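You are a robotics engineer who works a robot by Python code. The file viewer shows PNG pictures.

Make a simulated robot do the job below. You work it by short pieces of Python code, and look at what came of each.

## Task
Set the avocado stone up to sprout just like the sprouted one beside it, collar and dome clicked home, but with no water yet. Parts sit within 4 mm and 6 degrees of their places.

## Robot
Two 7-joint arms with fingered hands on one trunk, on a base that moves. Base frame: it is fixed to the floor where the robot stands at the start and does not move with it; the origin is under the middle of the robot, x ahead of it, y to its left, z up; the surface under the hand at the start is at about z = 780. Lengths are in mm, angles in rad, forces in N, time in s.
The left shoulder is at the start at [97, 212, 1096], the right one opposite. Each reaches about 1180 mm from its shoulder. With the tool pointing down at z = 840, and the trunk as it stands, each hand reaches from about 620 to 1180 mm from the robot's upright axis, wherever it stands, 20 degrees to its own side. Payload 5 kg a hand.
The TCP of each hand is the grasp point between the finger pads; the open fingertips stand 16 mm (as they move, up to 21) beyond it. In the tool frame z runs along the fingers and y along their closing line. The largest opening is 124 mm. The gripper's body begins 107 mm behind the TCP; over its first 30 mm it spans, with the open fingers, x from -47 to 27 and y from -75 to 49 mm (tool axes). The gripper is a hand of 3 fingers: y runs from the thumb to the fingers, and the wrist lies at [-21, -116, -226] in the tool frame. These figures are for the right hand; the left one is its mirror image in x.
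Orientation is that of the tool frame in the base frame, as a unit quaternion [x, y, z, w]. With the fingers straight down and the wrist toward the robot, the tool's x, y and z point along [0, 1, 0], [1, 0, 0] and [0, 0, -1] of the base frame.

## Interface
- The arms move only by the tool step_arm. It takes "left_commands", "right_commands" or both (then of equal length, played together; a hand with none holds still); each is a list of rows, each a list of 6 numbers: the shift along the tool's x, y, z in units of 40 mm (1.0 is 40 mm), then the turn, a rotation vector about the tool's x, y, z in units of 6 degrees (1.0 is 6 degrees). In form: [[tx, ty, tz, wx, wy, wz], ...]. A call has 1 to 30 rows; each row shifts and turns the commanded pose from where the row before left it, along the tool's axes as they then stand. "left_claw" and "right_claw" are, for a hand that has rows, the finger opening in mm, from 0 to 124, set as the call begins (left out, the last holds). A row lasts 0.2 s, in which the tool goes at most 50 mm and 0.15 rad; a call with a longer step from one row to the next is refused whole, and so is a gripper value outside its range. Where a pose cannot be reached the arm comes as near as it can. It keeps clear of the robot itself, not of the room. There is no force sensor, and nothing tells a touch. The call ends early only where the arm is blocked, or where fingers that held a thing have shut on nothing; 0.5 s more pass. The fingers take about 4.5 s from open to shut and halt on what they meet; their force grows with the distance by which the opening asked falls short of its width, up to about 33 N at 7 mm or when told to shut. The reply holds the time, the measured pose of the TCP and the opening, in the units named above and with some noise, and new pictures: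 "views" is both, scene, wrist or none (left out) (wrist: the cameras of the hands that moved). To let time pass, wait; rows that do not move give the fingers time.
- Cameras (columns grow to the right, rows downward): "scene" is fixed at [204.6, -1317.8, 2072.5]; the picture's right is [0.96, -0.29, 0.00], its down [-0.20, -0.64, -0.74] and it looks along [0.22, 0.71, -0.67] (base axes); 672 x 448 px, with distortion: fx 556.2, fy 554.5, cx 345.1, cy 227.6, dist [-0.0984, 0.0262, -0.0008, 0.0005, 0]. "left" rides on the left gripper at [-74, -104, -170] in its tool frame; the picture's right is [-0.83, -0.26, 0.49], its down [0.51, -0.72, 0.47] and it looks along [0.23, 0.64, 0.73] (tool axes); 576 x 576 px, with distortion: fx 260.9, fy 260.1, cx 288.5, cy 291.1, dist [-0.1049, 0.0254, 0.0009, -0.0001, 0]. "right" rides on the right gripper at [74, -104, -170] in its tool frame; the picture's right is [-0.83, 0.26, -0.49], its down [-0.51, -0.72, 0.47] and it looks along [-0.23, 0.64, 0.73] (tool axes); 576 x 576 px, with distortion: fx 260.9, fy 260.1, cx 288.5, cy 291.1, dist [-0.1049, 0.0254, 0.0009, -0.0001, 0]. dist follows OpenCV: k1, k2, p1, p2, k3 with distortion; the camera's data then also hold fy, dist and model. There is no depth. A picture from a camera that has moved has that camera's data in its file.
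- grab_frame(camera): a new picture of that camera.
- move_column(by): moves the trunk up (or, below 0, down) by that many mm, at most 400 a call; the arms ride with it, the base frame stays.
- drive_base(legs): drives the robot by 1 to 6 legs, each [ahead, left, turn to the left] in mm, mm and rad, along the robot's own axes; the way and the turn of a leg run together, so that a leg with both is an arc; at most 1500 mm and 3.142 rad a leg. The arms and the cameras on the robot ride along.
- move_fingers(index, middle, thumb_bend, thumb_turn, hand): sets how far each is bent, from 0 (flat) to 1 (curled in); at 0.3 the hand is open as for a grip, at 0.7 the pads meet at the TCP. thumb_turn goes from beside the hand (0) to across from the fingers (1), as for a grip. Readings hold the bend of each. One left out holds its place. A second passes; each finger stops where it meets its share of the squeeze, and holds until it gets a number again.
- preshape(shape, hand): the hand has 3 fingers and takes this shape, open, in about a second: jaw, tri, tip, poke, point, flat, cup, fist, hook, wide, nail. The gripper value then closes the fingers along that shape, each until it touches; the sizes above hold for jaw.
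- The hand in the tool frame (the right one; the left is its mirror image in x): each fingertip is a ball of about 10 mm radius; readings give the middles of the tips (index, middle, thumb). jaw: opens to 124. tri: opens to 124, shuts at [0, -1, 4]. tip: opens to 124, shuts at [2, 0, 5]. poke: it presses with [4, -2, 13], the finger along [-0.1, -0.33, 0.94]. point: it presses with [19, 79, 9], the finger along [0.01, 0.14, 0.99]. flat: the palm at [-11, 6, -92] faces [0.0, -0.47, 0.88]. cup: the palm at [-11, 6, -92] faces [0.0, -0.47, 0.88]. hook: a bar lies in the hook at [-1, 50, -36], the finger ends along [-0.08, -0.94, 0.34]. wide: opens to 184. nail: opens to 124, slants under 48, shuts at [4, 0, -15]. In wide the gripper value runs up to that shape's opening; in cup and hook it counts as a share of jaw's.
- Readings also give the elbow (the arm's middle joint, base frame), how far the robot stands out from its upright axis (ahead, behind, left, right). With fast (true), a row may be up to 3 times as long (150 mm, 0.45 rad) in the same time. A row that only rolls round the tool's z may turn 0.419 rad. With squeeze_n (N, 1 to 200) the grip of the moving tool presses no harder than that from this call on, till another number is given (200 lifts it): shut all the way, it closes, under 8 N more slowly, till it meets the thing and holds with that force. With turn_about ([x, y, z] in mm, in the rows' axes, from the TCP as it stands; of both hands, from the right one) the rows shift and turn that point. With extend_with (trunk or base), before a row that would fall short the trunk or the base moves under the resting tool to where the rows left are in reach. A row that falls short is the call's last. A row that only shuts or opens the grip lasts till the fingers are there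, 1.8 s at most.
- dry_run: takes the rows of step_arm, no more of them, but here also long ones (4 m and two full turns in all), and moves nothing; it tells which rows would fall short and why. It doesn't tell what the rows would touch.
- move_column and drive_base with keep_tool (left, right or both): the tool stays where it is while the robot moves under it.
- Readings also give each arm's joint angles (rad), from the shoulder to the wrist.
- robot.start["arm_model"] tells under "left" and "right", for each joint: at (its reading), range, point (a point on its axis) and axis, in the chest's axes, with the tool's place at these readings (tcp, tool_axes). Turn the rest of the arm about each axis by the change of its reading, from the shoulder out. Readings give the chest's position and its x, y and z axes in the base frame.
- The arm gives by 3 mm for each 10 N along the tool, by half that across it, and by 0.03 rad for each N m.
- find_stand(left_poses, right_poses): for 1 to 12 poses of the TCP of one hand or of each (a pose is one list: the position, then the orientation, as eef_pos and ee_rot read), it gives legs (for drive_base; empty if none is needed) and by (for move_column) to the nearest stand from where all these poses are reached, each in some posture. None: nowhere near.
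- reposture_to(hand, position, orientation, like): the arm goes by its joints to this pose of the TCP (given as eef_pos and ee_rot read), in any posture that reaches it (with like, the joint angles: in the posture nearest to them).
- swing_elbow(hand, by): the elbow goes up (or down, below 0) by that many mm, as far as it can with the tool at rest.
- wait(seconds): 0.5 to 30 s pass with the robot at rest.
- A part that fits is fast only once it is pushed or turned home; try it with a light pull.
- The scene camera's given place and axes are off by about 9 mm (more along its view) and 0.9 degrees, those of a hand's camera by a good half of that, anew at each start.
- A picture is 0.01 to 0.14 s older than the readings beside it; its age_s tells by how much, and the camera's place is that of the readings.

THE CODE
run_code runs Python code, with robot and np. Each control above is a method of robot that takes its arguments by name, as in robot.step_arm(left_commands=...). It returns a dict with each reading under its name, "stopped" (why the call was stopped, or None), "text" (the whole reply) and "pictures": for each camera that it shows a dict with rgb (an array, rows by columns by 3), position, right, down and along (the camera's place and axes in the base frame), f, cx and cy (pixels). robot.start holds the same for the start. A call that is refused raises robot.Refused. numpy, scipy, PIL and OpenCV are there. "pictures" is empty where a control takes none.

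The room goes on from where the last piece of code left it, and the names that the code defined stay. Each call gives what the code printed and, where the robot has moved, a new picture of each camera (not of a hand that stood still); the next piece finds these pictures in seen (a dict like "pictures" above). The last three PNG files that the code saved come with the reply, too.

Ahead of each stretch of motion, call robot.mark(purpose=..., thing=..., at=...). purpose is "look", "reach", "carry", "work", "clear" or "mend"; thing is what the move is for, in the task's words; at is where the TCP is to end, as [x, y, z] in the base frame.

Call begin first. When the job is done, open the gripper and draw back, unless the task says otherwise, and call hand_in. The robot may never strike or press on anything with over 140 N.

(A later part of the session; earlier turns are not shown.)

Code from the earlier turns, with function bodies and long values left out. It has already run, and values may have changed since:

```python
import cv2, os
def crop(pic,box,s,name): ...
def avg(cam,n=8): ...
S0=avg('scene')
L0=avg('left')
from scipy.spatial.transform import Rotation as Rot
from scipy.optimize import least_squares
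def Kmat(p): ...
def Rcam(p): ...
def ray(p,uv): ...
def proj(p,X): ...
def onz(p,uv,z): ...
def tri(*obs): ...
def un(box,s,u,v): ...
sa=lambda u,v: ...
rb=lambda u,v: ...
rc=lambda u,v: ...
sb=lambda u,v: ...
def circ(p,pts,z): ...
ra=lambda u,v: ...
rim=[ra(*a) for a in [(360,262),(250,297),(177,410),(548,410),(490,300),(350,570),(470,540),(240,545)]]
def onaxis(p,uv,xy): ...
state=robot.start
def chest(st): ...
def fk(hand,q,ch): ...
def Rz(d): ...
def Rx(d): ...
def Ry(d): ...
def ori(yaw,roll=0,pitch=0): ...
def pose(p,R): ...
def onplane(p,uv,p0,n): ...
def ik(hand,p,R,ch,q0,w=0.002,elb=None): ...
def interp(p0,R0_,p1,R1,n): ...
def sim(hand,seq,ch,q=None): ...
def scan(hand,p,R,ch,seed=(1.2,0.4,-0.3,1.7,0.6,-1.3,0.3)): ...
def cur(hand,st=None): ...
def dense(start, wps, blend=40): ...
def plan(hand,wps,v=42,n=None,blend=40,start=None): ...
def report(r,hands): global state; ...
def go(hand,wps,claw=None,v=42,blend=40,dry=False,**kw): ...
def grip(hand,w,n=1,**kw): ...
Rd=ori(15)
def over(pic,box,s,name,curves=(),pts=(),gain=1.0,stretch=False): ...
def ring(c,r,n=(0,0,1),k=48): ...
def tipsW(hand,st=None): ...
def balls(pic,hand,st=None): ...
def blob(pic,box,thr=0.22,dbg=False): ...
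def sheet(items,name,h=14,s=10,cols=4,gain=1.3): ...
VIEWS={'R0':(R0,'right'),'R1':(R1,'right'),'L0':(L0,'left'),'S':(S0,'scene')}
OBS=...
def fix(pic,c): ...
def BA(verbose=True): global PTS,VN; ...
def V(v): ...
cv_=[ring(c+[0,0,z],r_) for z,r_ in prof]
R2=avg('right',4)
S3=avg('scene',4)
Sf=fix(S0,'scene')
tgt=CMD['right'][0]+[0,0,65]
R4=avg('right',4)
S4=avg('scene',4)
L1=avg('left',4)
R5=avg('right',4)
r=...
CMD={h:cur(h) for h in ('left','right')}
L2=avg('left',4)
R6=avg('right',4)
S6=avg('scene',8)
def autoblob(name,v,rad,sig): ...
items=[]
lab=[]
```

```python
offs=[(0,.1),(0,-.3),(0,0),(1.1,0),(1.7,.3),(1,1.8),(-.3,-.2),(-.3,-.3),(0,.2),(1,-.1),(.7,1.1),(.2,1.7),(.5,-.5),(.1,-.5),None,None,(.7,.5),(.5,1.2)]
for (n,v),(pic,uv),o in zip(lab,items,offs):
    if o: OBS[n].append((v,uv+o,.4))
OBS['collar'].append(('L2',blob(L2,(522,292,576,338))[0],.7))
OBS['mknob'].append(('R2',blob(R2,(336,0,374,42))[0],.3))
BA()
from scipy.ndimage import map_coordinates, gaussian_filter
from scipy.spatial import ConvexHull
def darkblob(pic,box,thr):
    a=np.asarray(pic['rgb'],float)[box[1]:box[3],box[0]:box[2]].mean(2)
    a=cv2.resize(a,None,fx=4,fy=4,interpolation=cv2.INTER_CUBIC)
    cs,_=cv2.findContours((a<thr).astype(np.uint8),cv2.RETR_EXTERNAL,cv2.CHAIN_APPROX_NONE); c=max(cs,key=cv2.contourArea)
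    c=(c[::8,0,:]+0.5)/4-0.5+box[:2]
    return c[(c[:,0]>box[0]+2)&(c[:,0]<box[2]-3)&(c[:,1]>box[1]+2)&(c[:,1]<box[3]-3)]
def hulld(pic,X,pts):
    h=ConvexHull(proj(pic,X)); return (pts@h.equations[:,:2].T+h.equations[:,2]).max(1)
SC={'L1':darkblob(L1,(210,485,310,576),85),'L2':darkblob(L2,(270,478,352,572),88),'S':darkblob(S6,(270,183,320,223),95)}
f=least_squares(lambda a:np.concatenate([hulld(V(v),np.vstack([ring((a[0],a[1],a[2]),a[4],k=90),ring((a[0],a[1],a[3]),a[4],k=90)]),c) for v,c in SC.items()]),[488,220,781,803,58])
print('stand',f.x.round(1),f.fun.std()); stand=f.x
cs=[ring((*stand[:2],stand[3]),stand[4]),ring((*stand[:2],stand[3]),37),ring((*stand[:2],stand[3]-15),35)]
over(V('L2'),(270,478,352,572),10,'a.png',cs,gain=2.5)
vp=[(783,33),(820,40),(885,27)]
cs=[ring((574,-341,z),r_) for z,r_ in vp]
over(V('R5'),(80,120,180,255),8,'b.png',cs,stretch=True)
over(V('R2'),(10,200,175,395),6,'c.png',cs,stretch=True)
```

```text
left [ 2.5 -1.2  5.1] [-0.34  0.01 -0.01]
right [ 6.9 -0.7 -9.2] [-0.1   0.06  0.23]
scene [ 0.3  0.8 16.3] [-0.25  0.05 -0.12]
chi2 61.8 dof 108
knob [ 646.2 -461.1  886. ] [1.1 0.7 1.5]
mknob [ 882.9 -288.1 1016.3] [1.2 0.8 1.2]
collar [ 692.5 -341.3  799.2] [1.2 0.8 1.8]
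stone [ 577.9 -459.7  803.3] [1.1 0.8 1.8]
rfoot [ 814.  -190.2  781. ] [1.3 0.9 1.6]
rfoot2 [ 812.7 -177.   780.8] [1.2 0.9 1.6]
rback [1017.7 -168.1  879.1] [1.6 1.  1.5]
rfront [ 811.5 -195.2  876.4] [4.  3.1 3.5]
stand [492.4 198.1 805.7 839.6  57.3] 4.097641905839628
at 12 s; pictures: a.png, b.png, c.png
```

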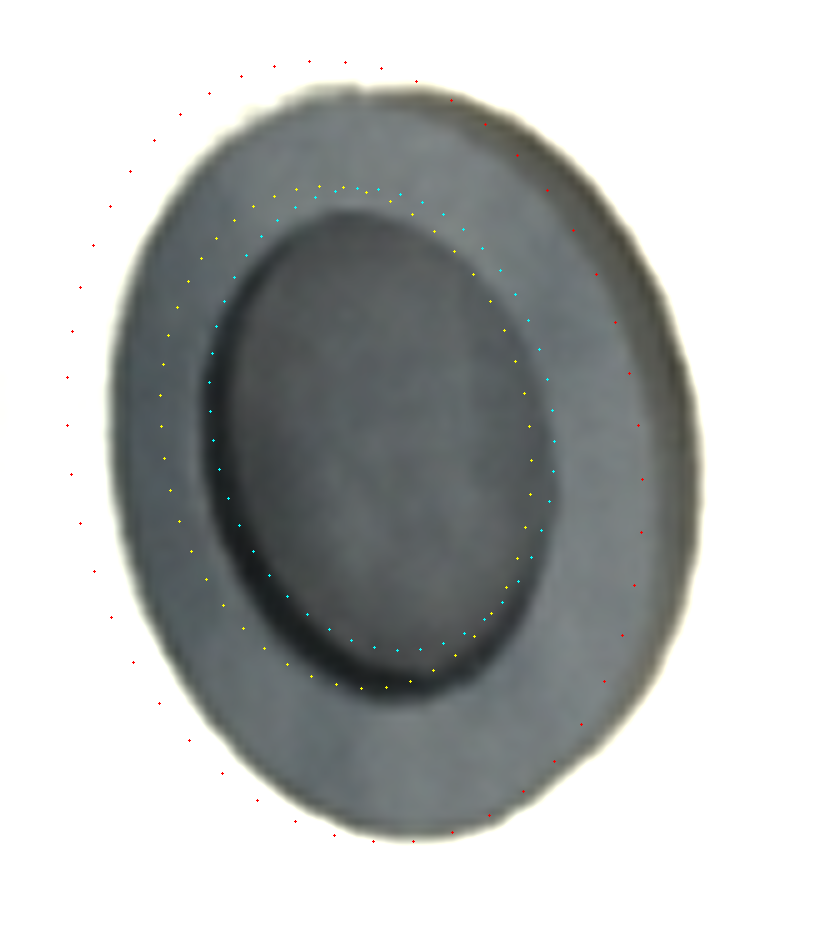

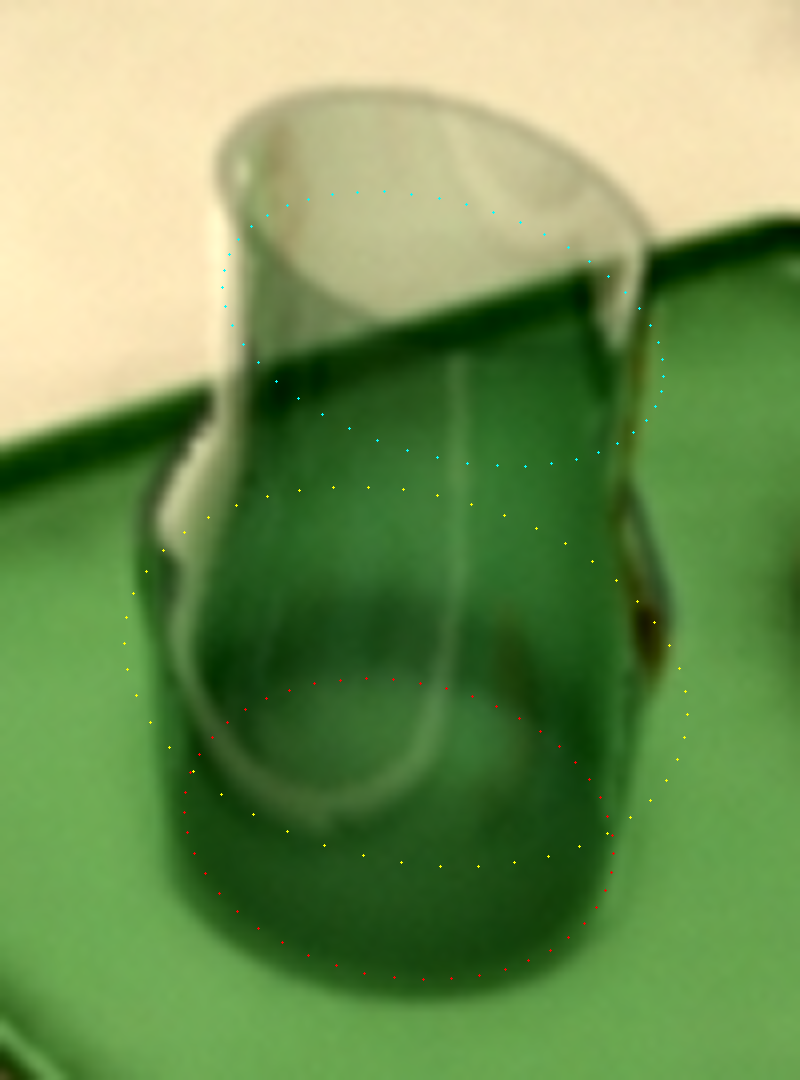

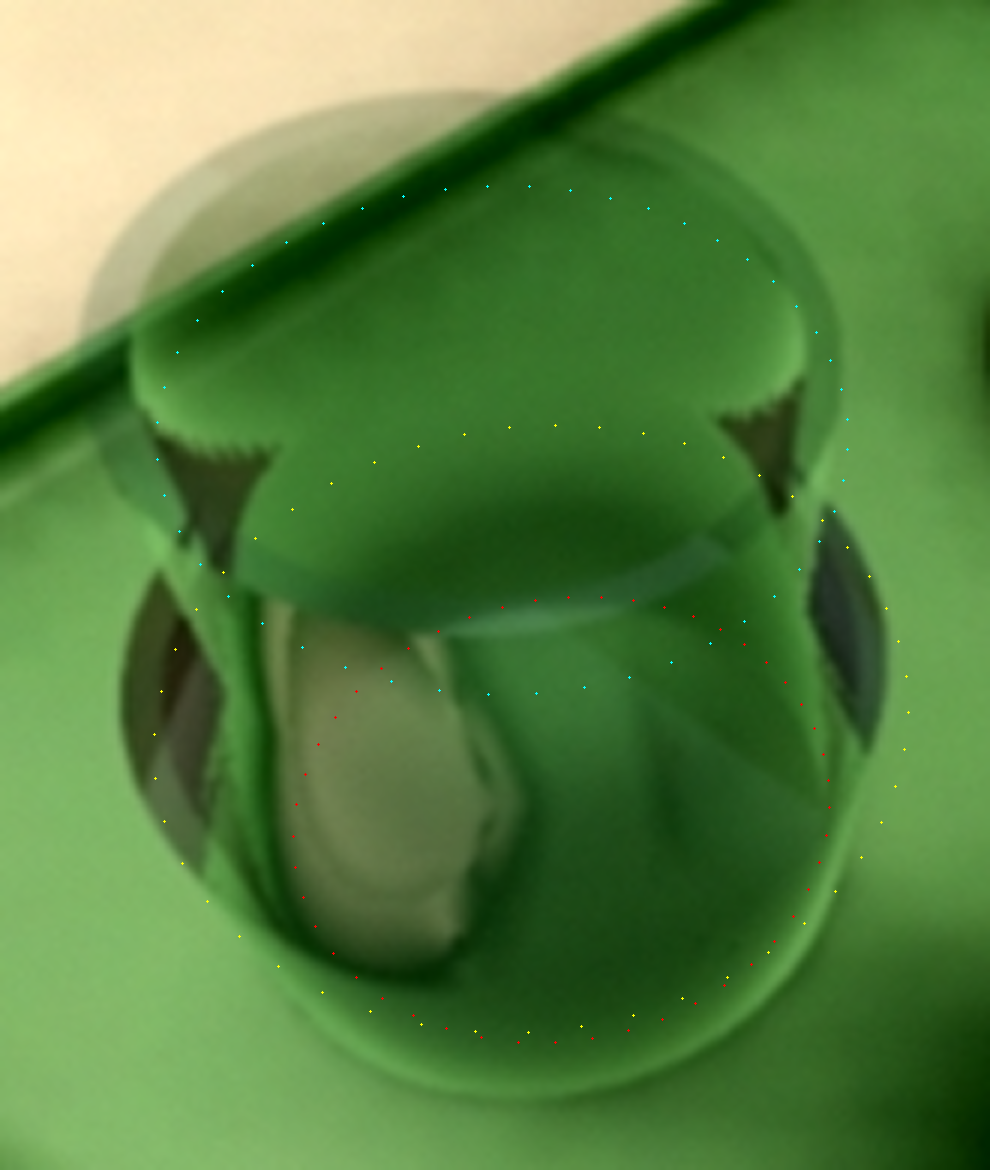

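```python
def fitring(obs,x0,fixed={}):
    idx=[i for i in range(4) if i not in fixed]
    def full(a):
        x=np.array(x0,float); x[idx]=a
        for k,v in fixed.items(): x[k]=v
        return x
    f=least_squares(lambda a:np.concatenate([hulld(p,ring(full(a)[:3],full(a)[3],k=120),np.array(c)) for p,c in obs]),np.array(x0,float)[idx],loss='soft_l1')
    return full(f.x).round(1),round(float(f.fun.std()),2)
def U(box,s,l): return [un(box,s,*a) for a in l]
rim5=U((80,120),8,[(215,165),(250,112),(350,86),(480,108),(580,160),(650,235),(290,275),(370,322)])
rim2=U((10,200),6,[(78,345),(120,235),(220,145),(330,102),(440,90),(680,140),(790,235),(842,360),(95,460),(480,638),(620,612),(330,618)])
print('rim',fitring([(V('R5'),rim5),(V('R2'),rim2),(V('R0'),rim)],[572,-340,895,27]))
bot5=U((80,120),8,[(172,885),(230,945),(320,990),(430,1005),(530,982),(595,930)])
bot2=U((10,200),6,[(420,1085),(520,1102),(620,1088)])
print('bot',fitring([(V('R5'),bot5),(V('R2'),bot2)],[572,-340,783,35],{2:783}))
SC={'L1':darkblob(L1,(210,485,310,576),62),'L2':darkblob(L2,(270,478,352,572),75),'S':darkblob(S6,(270,183,320,223),95)}
f=least_squares(lambda a:np.concatenate([hulld(V(v),np.vstack([ring((a[0],a[1],a[2]),a[4],k=90),ring((a[0],a[1],a[3]),a[4],k=90)]),c) for v,c in SC.items()]),[488,220,781,803,58],loss='cauchy')
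print('stand',f.x.round(1),f.fun.std()); stand=f.x
hole2=U((270,478),10,[(350,210),(250,275),(200,420),(240,595),(310,680),(390,708),(490,670),(558,490),(525,330),(440,235)])
holeS=[sb(*a) for a in [(390,387),(325,430),(452,424),(390,470)]]
print('hole',fitring([(V('L2'),hole2),(V('S'),holeS)],[488,220,803,38]))
cs=[ring((*stand[:2],stand[3]),stand[4]),ring((*stand[:2],stand[3]),38),ring((*stand[:2],stand[3]-15),35)]
over(V('L1'),(210,485,310,576),10,'a.png',cs,gain=3)
over(V('S'),(270,183,320,223),18,'b.png',cs,gain=3)
mc=PTS['mknob'][:2]
over(V('L1'),(420,50,510,240),7,'c.png',[ring((*mc,z),r_) for z,r_ in [(781,58),(803,58),(803,38),(908,30),(914,30),(922,27)]],gain=1.4)
```

```text
rim (array([ 569.8, -343.9,  904.8,   25.9]), 0.47)
bot (array([ 568.8, -344.9,  783. ,   33.8]), 0.61)
stand [486.1 209.6 785.2 808.1  57.5] 0.530722092287895
hole (array([485.3, 207.3, 811.2,  37.9]), 0.3)
at 12 s; pictures: a.png, b.png, c.png
```

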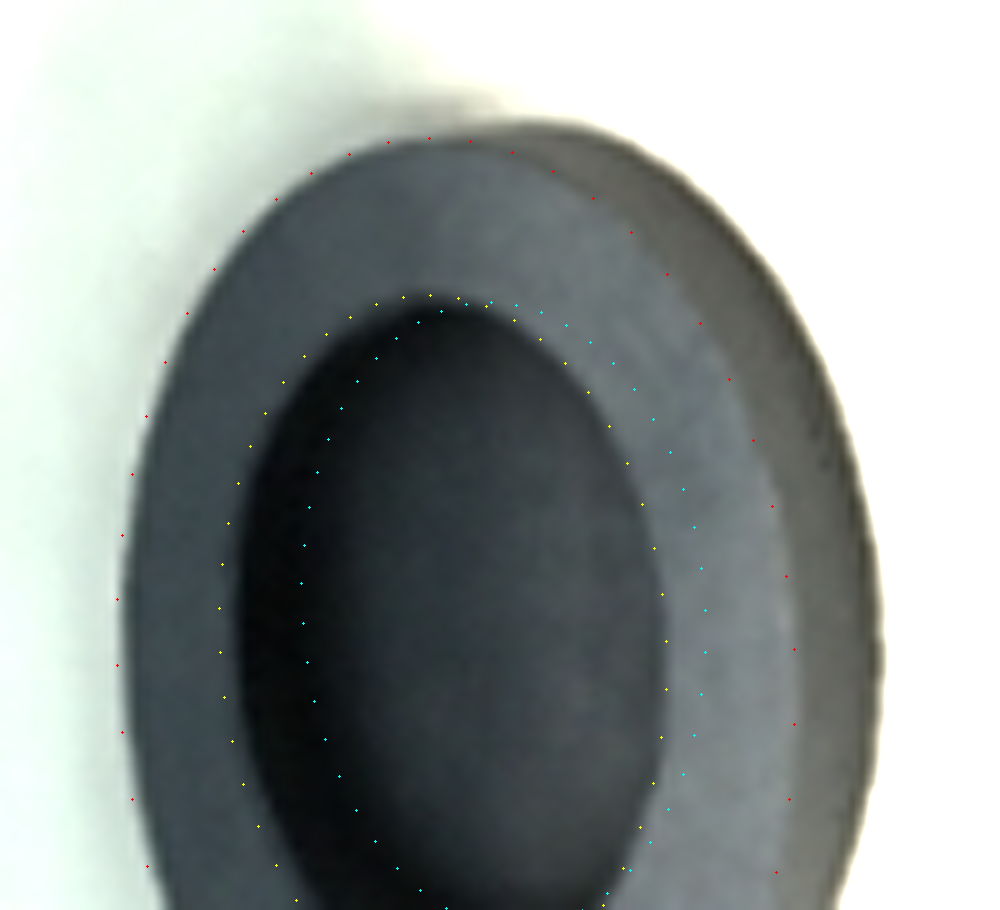

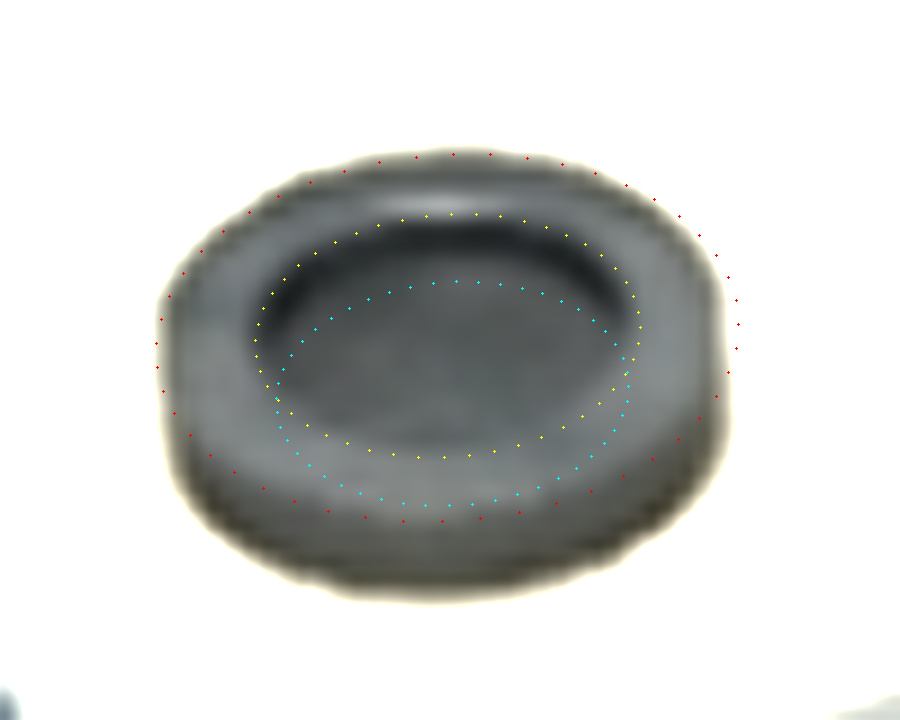

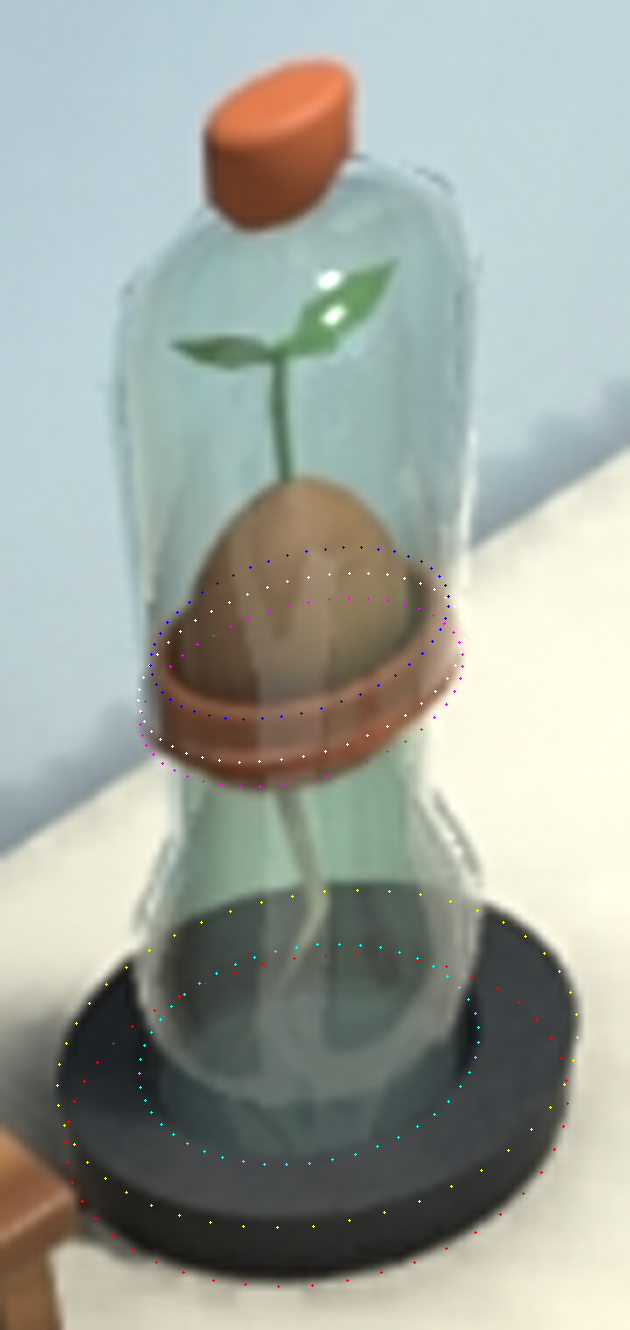

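```python
Rv=ori(-40); vase=np.array([569.6,-344.2,0]); tgt=vase-Rv[:,0]*3
ql=state['left_joint angles']
sim('left',[('pre',tgt+[0,0,945],Rv),('vase',tgt+[0,0,888],Rv),('up',tgt+[0,0,980],Rv),('over',(486,209,980),ori(-10)),('stand',(486,209,893),ori(-10))],chest(state),ql)
robot.mark(purpose='reach',thing='glass vase',at=list(tgt+[0,0,888]))
r=go('left',[(tgt+[0,15,1005],Rv),(tgt+[0,0,942],Rv)],claw=80,blend=60)
L3=avg('left',4); st7=state; VIEWS['L3']=(L3,'left'); R7=avg('right',4)
vc=lambda c:[ring(c+[0,0,z],r_) for z,r_ in [(784,33.5),(905,26)]]
over(fix(L3,'left'),(230,250,430,480),5,'a.png',vc(vase)+balls(L3,'left'),stretch=True)
over(fix(R7,'right'),(50,150,210,330),6,'b.png',vc(vase)+balls(R7,'left'),gain=1.4)
```

```text
left pre err 0.0 elbow [255.  46. 949.] q [ 1.25  0.04 -0.82  1.69  0.55 -1.53  0.22] margin 0.44 j2
left vase err 0.0 elbow [234.  52. 927.] q [ 1.18  0.06 -0.85  1.66  0.52 -1.44  0.2 ] margin 0.46 j2
left up err 0.0 elbow [269.  41. 965.] q [ 1.29  0.02 -0.8   1.7   0.58 -1.58  0.23] margin 0.43 j2
left over err 0.0 elbow [ 27. 360. 955.] q [ 0.83  0.76 -0.08  2.05  0.86 -1.58  0.17] margin 0.42 j6
left stand err 0.0 elbow [-12. 345. 926.] q [ 0.7   0.73 -0.1   2.01  0.78 -1.43  0.12] margin 0.50 j4
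t 15.0 stopped None chest [-105.2, -195.1, 1271.3]
left [ 565.4 -347.4  945.5] err [-2.3 -0.9  3.5] rot err deg [-0.15  0.06  0.05] w 79.6 tips [[-8.2, 49.9, 5.0], [14.8, 49.3, 5.2], [0.5, -50.5, 3.9]] elbow [285.9, 91.4, 991.2] q [1.368, 0.136, -0.983, 1.693, 0.679, -1.429, 0.365]
at 15 s; pictures: scene, left, a.png, b.png
```

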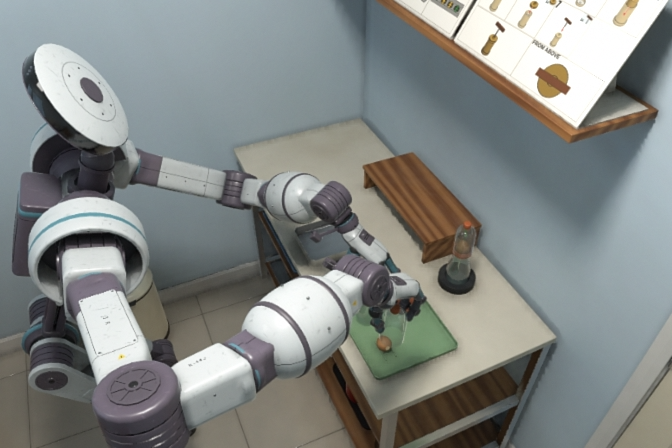

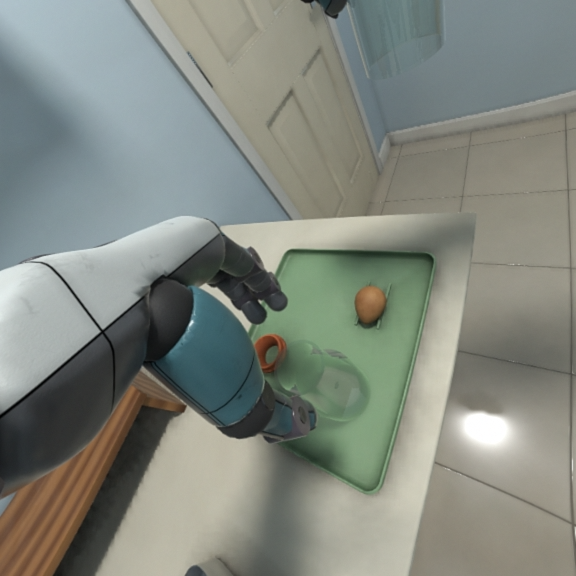

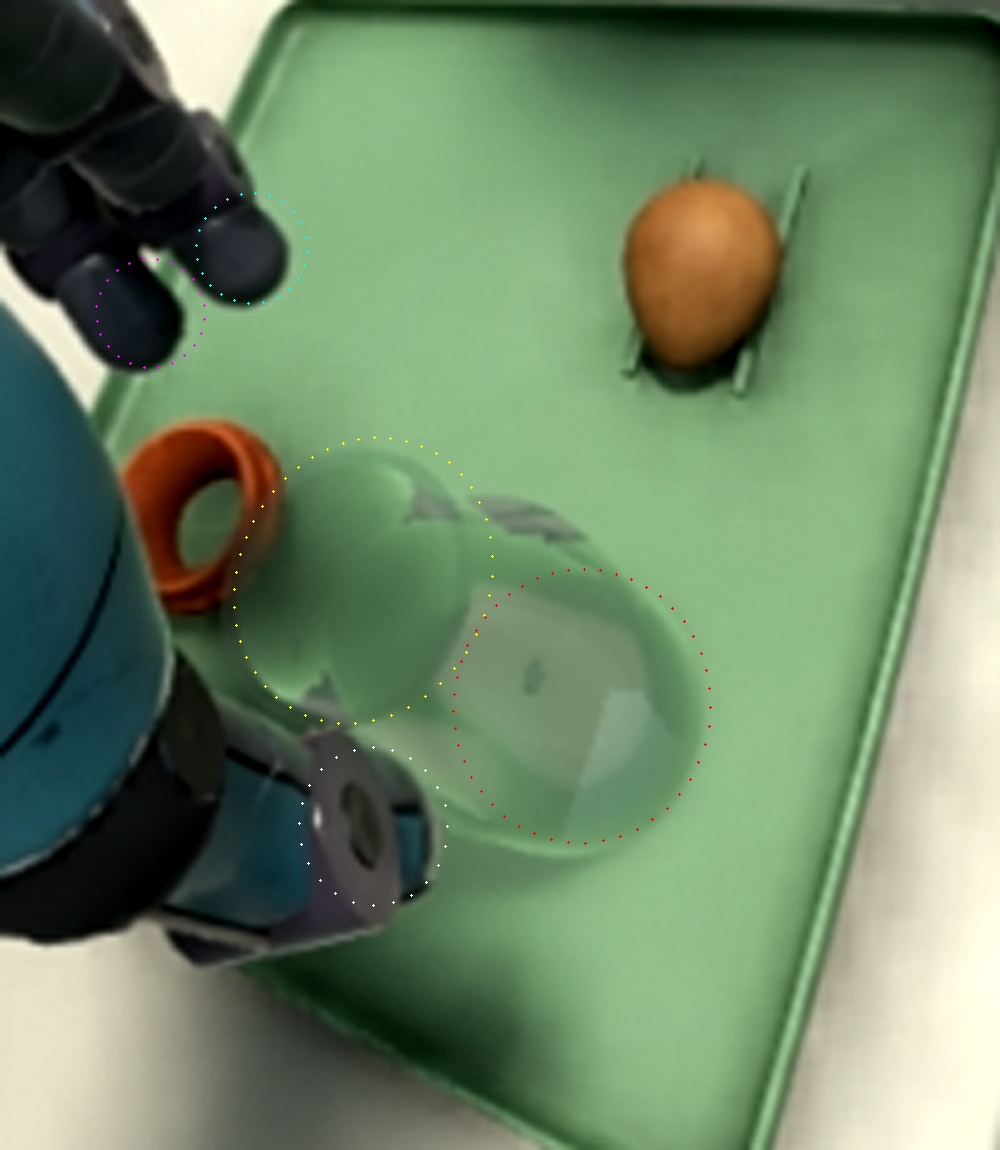

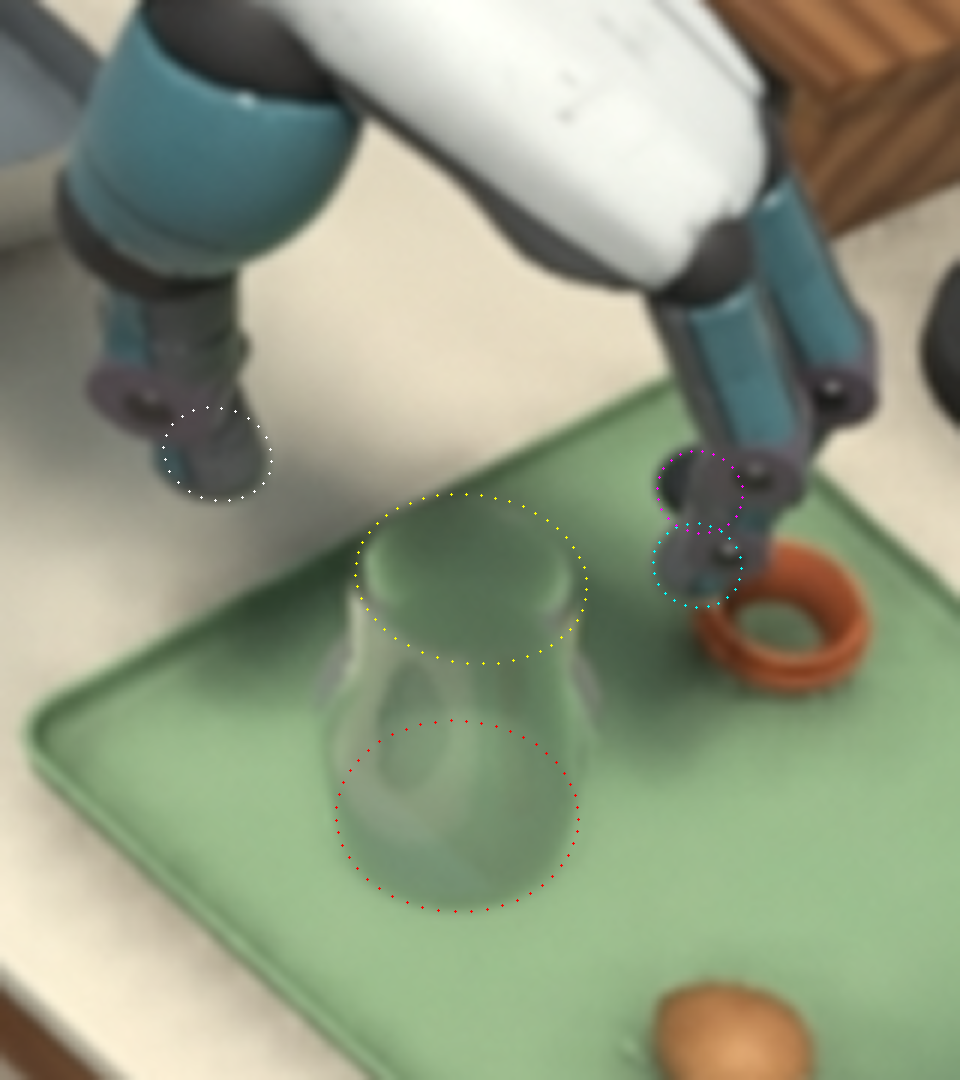

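```python
def cmdpose(hand):
    rng=np.random.default_rng(0); A=[];B=[]; T=np.array(state[hand+'_fingertips'])
    for i in range(14):
        s=rng.uniform(-150,150,3)
        d=robot.dry_run(**{hand+'_commands':[[*map(float,s/40),0,0,0]]})
        k=[x for x in d if 'fingertips at' in x]
        if k: A+=list(T+s); B+=list(d[k[0]])
    A=np.array(A);B=np.array(B); R=Rot.align_vectors(B-B.mean(0),A-A.mean(0))[0].as_matrix()
    p=B.mean(0)-R@A.mean(0); return p,R,len(A),np.std(B-p-A@R.T)
import time
t0=time.time(); p,R,n,sd=cmdpose('left'); print(p.round(1),np.degrees(Rot.from_matrix(R@Rv.T).as_rotvec()).round(2),n,sd,time.time()-t0, cur('left')[0])
```

```text
[ 566.9 -345.5  945. ] [-0.17 -0.15  0.08] 42 0.41355139936865437 1.6693003177642822 [ 565.4 -347.4  945.5]
at 15 s; pictures: scene
```

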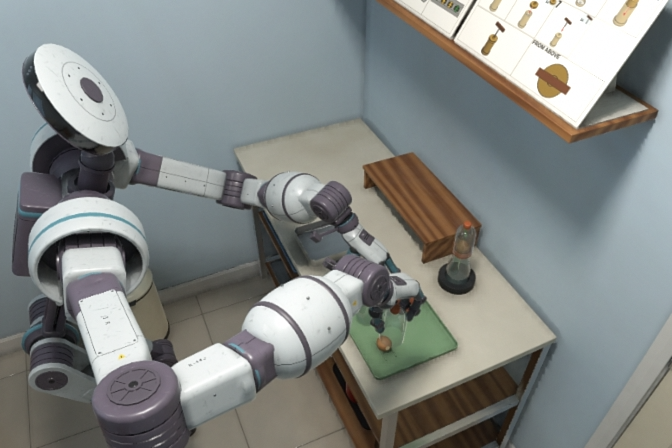

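```python
CMD['left']=(p,R)
tgt=np.array([570.2,-343.4,890])-Rv[:,0]*3
r=go('left',[(tgt,Rv)],v=25)
L4=avg('left',4); st8=state; VIEWS['L4']=(L4,'left'); R8=avg('right',4)
r=grip('left',0,squeeze_n=20)
L5=avg('left',4); st9=state; R9=avg('right',4)
def tipcirc(hand,st=None):
    st=st or state; T=np.array(st[hand+'_fingertips'])
    f=least_squares(lambda a:np.linalg.norm(T[:,:2]-a[:2],axis=1)-a[2],[0,0,35]); return f.x.round(1)
print(tipcirc('left'))
over(fix(L5,'left'),(230,250,430,480),5,'a.png',vc(vase)+balls(L5,'left'),stretch=True)
over(fix(R9,'right'),(50,150,210,330),6,'b.png',vc(vase)+balls(R9,'left'),gain=1.4)
```

```text
t 17.2 stopped None chest [-105.0, -195.0, 1270.9]
left [ 567.7 -345.8  891.1] err [-0.6 -0.1  1.1] rot err deg [-0.36 -0.04  0.16] w 79.6 tips [[-8.2, 49.9, 5.0], [14.8, 49.3, 5.2], [0.5, -50.5, 3.9]] elbow [265.0, 99.7, 971.4] q [1.318, 0.152, -1.019, 1.656, 0.642, -1.344, 0.351]
t 19.5 stopped None chest [-105.0, -195.0, 1270.9]
left [ 567.2 -346.1  890.6] err [-1.1 -0.4  0.6] rot err deg [-0.26  0.01  0.05] w 41.8 tips [[-9.3, 29.2, 5.2], [16.5, 29.8, 4.8], [0.0, -34.7, 2.7]] elbow [265.0, 99.7, 971.4] q [1.316, 0.152, -1.019, 1.658, 0.641, -1.344, 0.351]
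[ 4.3 -1.4 33.5]
at 20 s; pictures: scene, left, a.png, b.png
```

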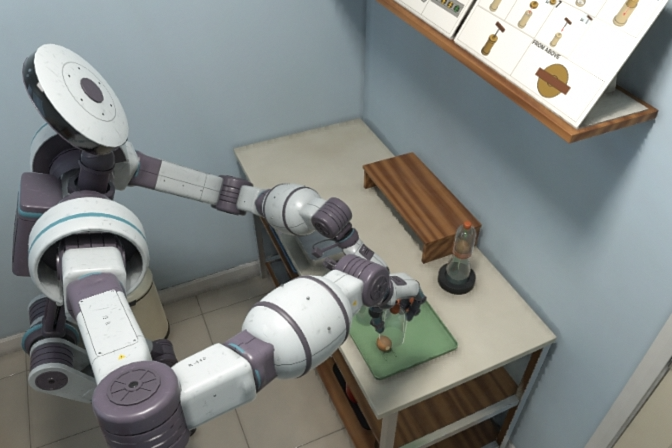

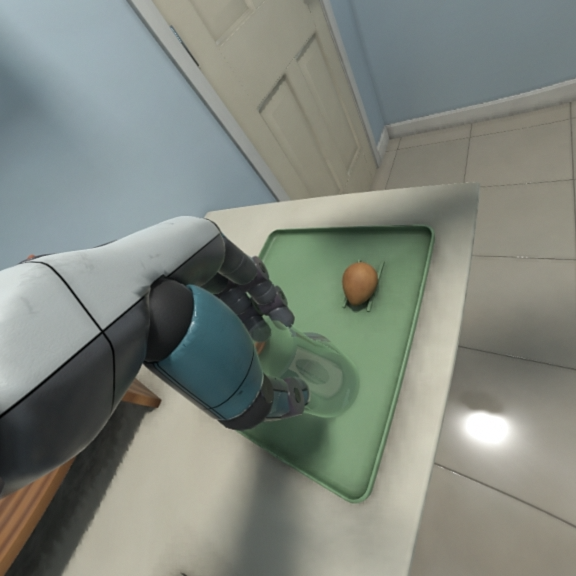

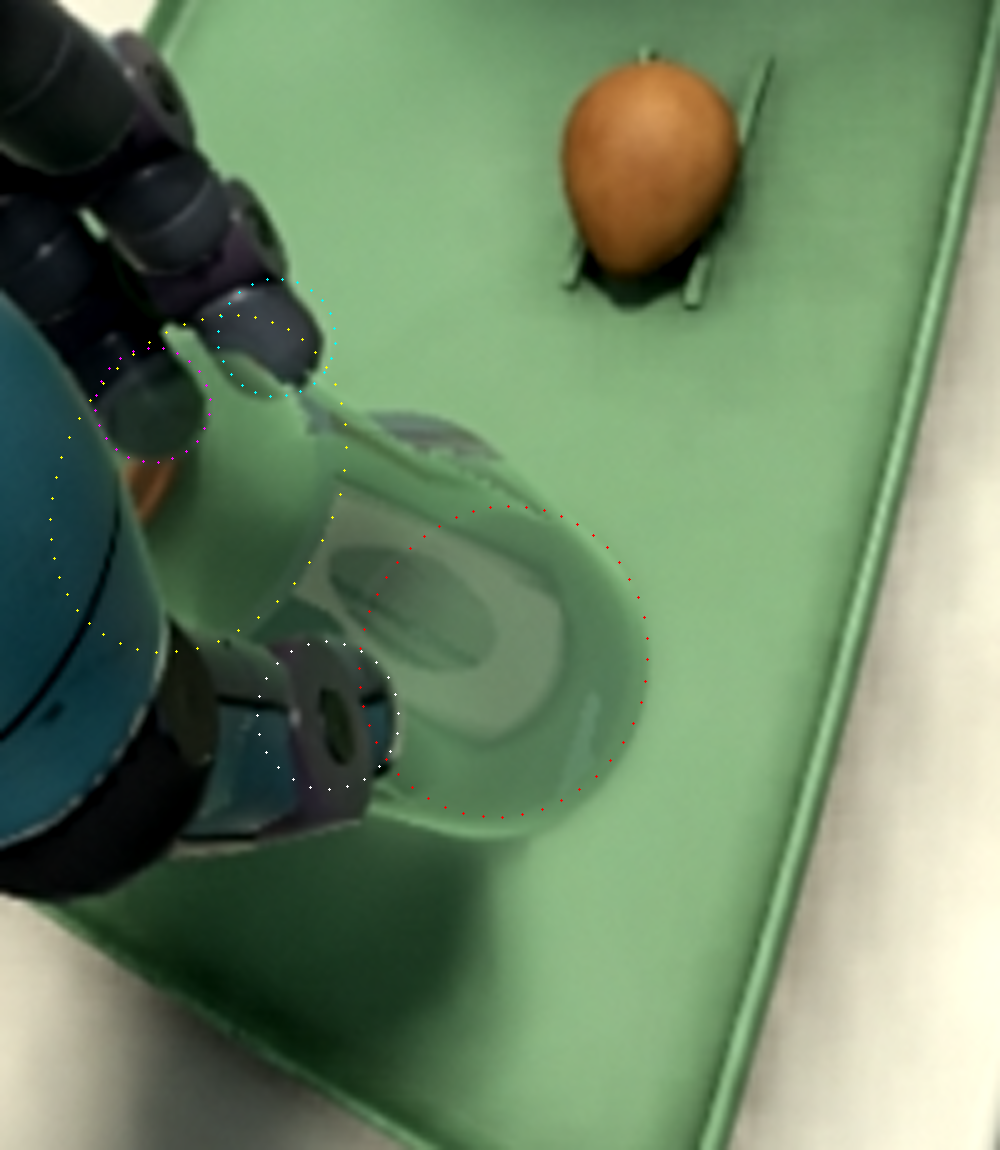

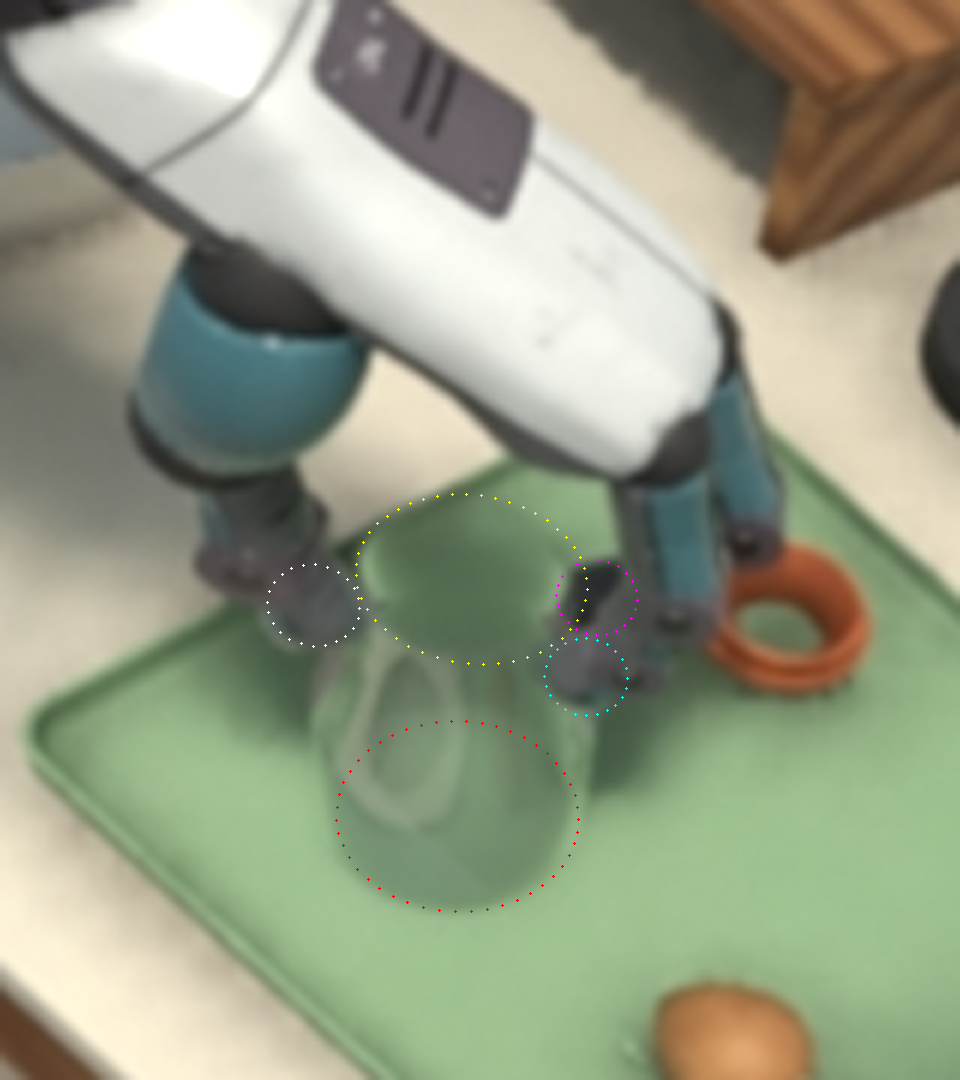

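```python
Rs=ori(-10); SX=np.array([486.,210.5,0]); off=np.array([4,-3,0])
tgt=SX-Rs@off
robot.mark(purpose='carry',thing='glass vase',at=list(tgt+[0,0,897]))
p0=CMD['left'][0]
r=go('left',[(p0+[0,0,78],Rv),(tgt+[0,0,972],Rs),(tgt+[0,0,928],Rs)],v=38,blend=45)
L6=avg('left',4); st10=state; VIEWS['L6']=(L6,'left'); S10=avg('scene',8)
def inhand(hand,pts,st=None):
    p,R=cur(hand,st); return p+np.array(pts)@R.T
cs=[inhand('left',ring((4,-3,106.5),33.5)),inhand('left',ring((4,-1.4,-14),26)),ring(SX+[0,0,806],57.5),ring(SX+[0,0,806],37)]
over(fix(L6,'left'),(230,280,410,470),5,'a.png',cs,gain=2)
over(fix(S10,'scene'),(260,130,330,225),12,'b.png',cs,gain=1.4)
```

```text
t 23.9 stopped None chest [-102.7, -192.6, 1270.5]
left [488.3 205.2 927.2] err [ 0.  -0.8 -0.8] rot err deg [ 0.16 -0.01 -0.3 ] w 42.0 tips [[-7.3, 28.9, 4.2], [16.5, 29.8, 4.8], [-1.5, -33.9, 3.0]] elbow [-5.4, 440.4, 1052.9] q [0.911, 1.061, -0.457, 2.03, 0.958, -1.22, 0.374]
at 24 s; pictures: scene, left, a.png, b.png
```

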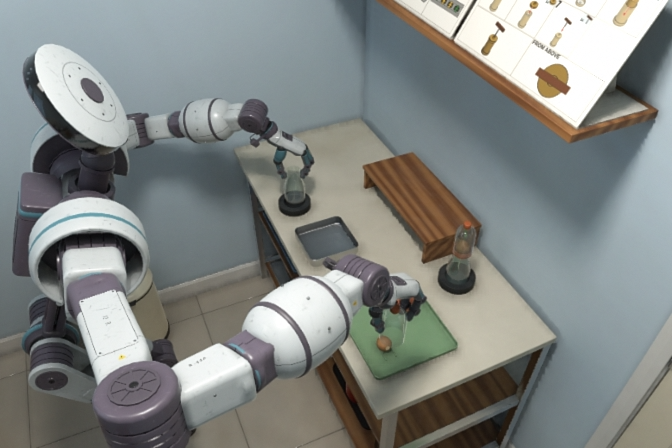

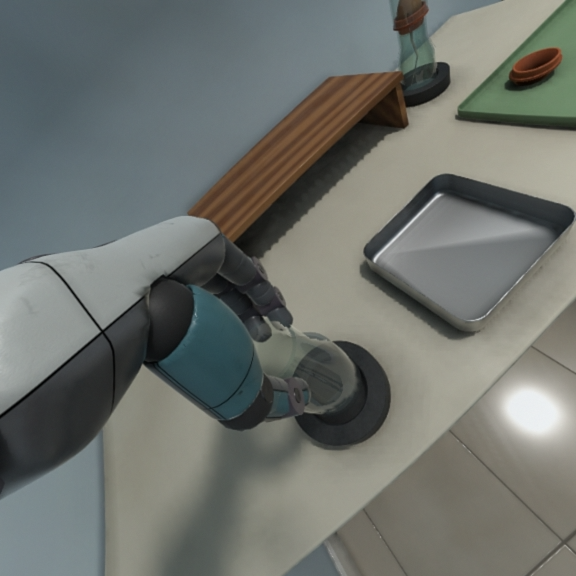

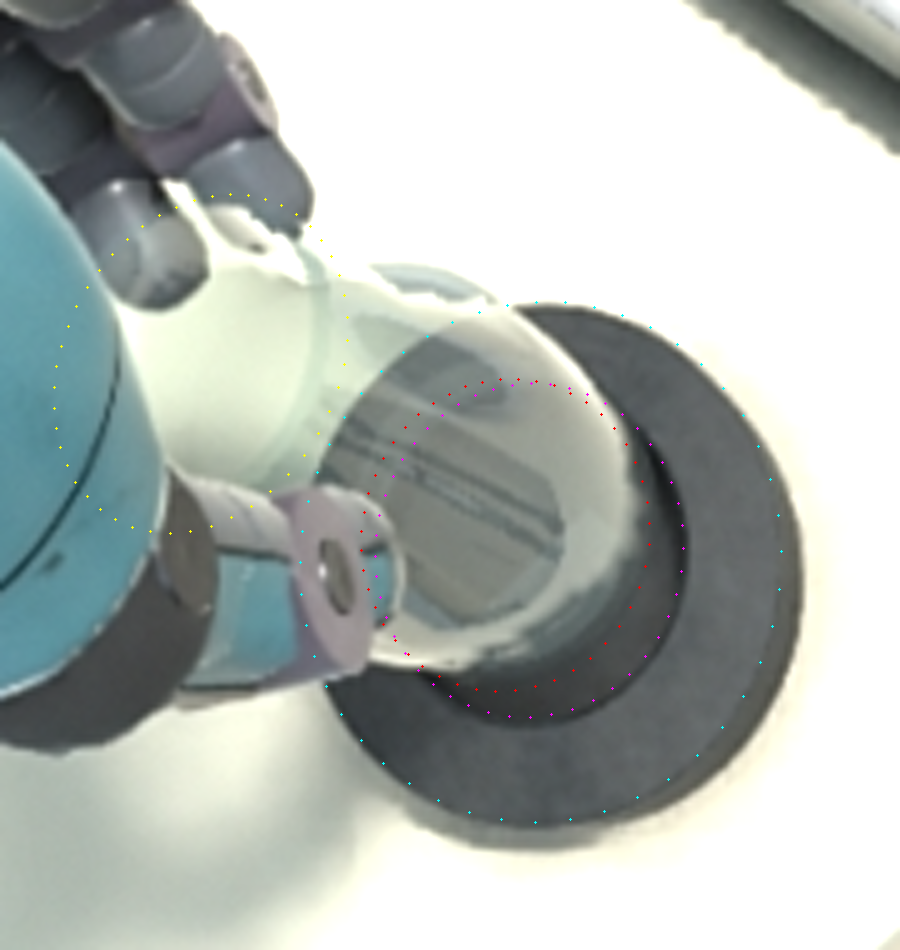

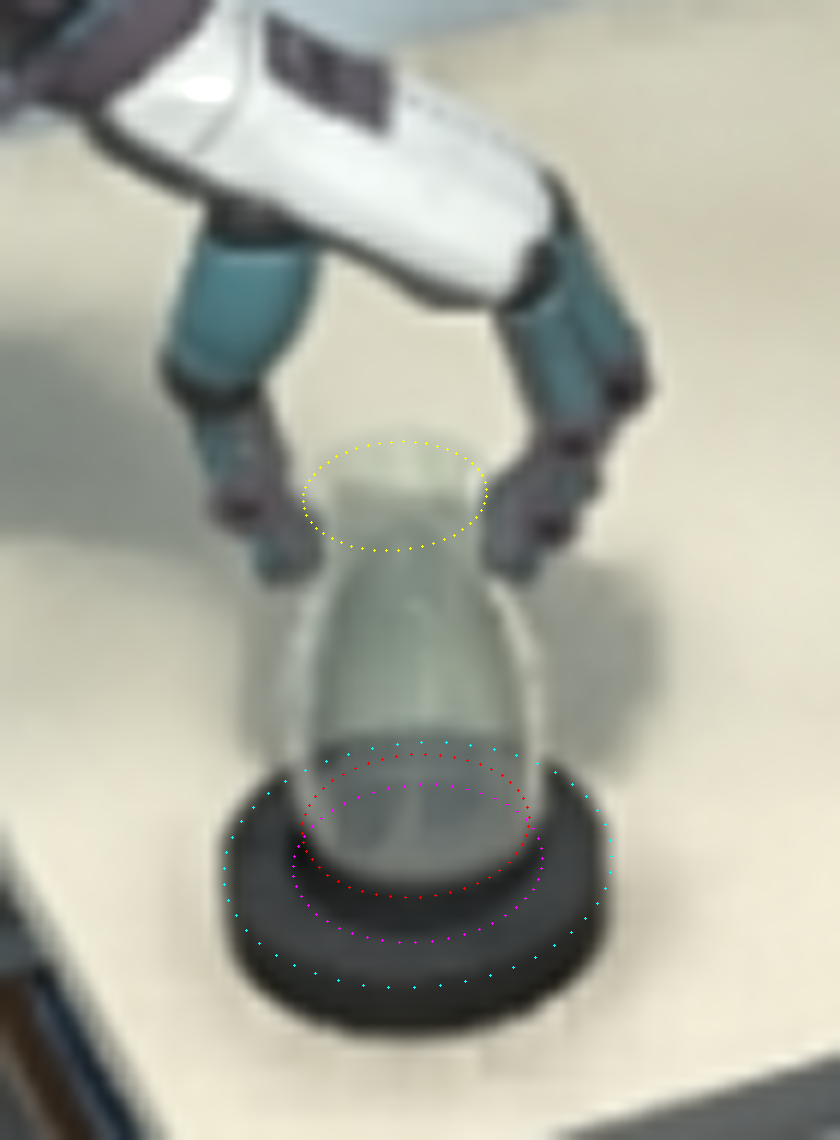

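```python
tgt=CMD['left'][0].copy(); tgt[0]-=0.5; tgt[1]+=0.3; tgt[2]=894
r=go('left',[(tgt,Rs)],v=12)
L7=avg('left',4); st11=state; VIEWS['L7']=(L7,'left'); S11=avg('scene',8)
cs=[inhand('left',ring((4,-3,106.5),33.5)),inhand('left',ring((4,-1.4,-14),26)),ring(SX+[0,0,806],57.5),ring(SX+[0,0,806],37)]
over(fix(L7,'left'),(230,280,410,470),5,'a.png',cs,gain=1.5)
over(fix(S11,'scene'),(260,130,330,225),12,'b.png',cs,gain=1.4)
```

```text
t 25.4 stopped None chest [-102.2, -192.6, 1270.4]
left [486.9 206.8 895.4] err [-0.9  0.5  1.4] rot err deg [ 0.18  0.15 -0.3 ] w 42.0 tips [[-8.0, 27.6, 4.9], [15.8, 29.4, 4.1], [-0.6, -34.7, 4.0]] elbow [-16.5, 437.8, 1043.4] q [0.866, 1.052, -0.468, 2.012, 0.922, -1.173, 0.368]
at 25 s; pictures: scene, left, a.png, b.png
```

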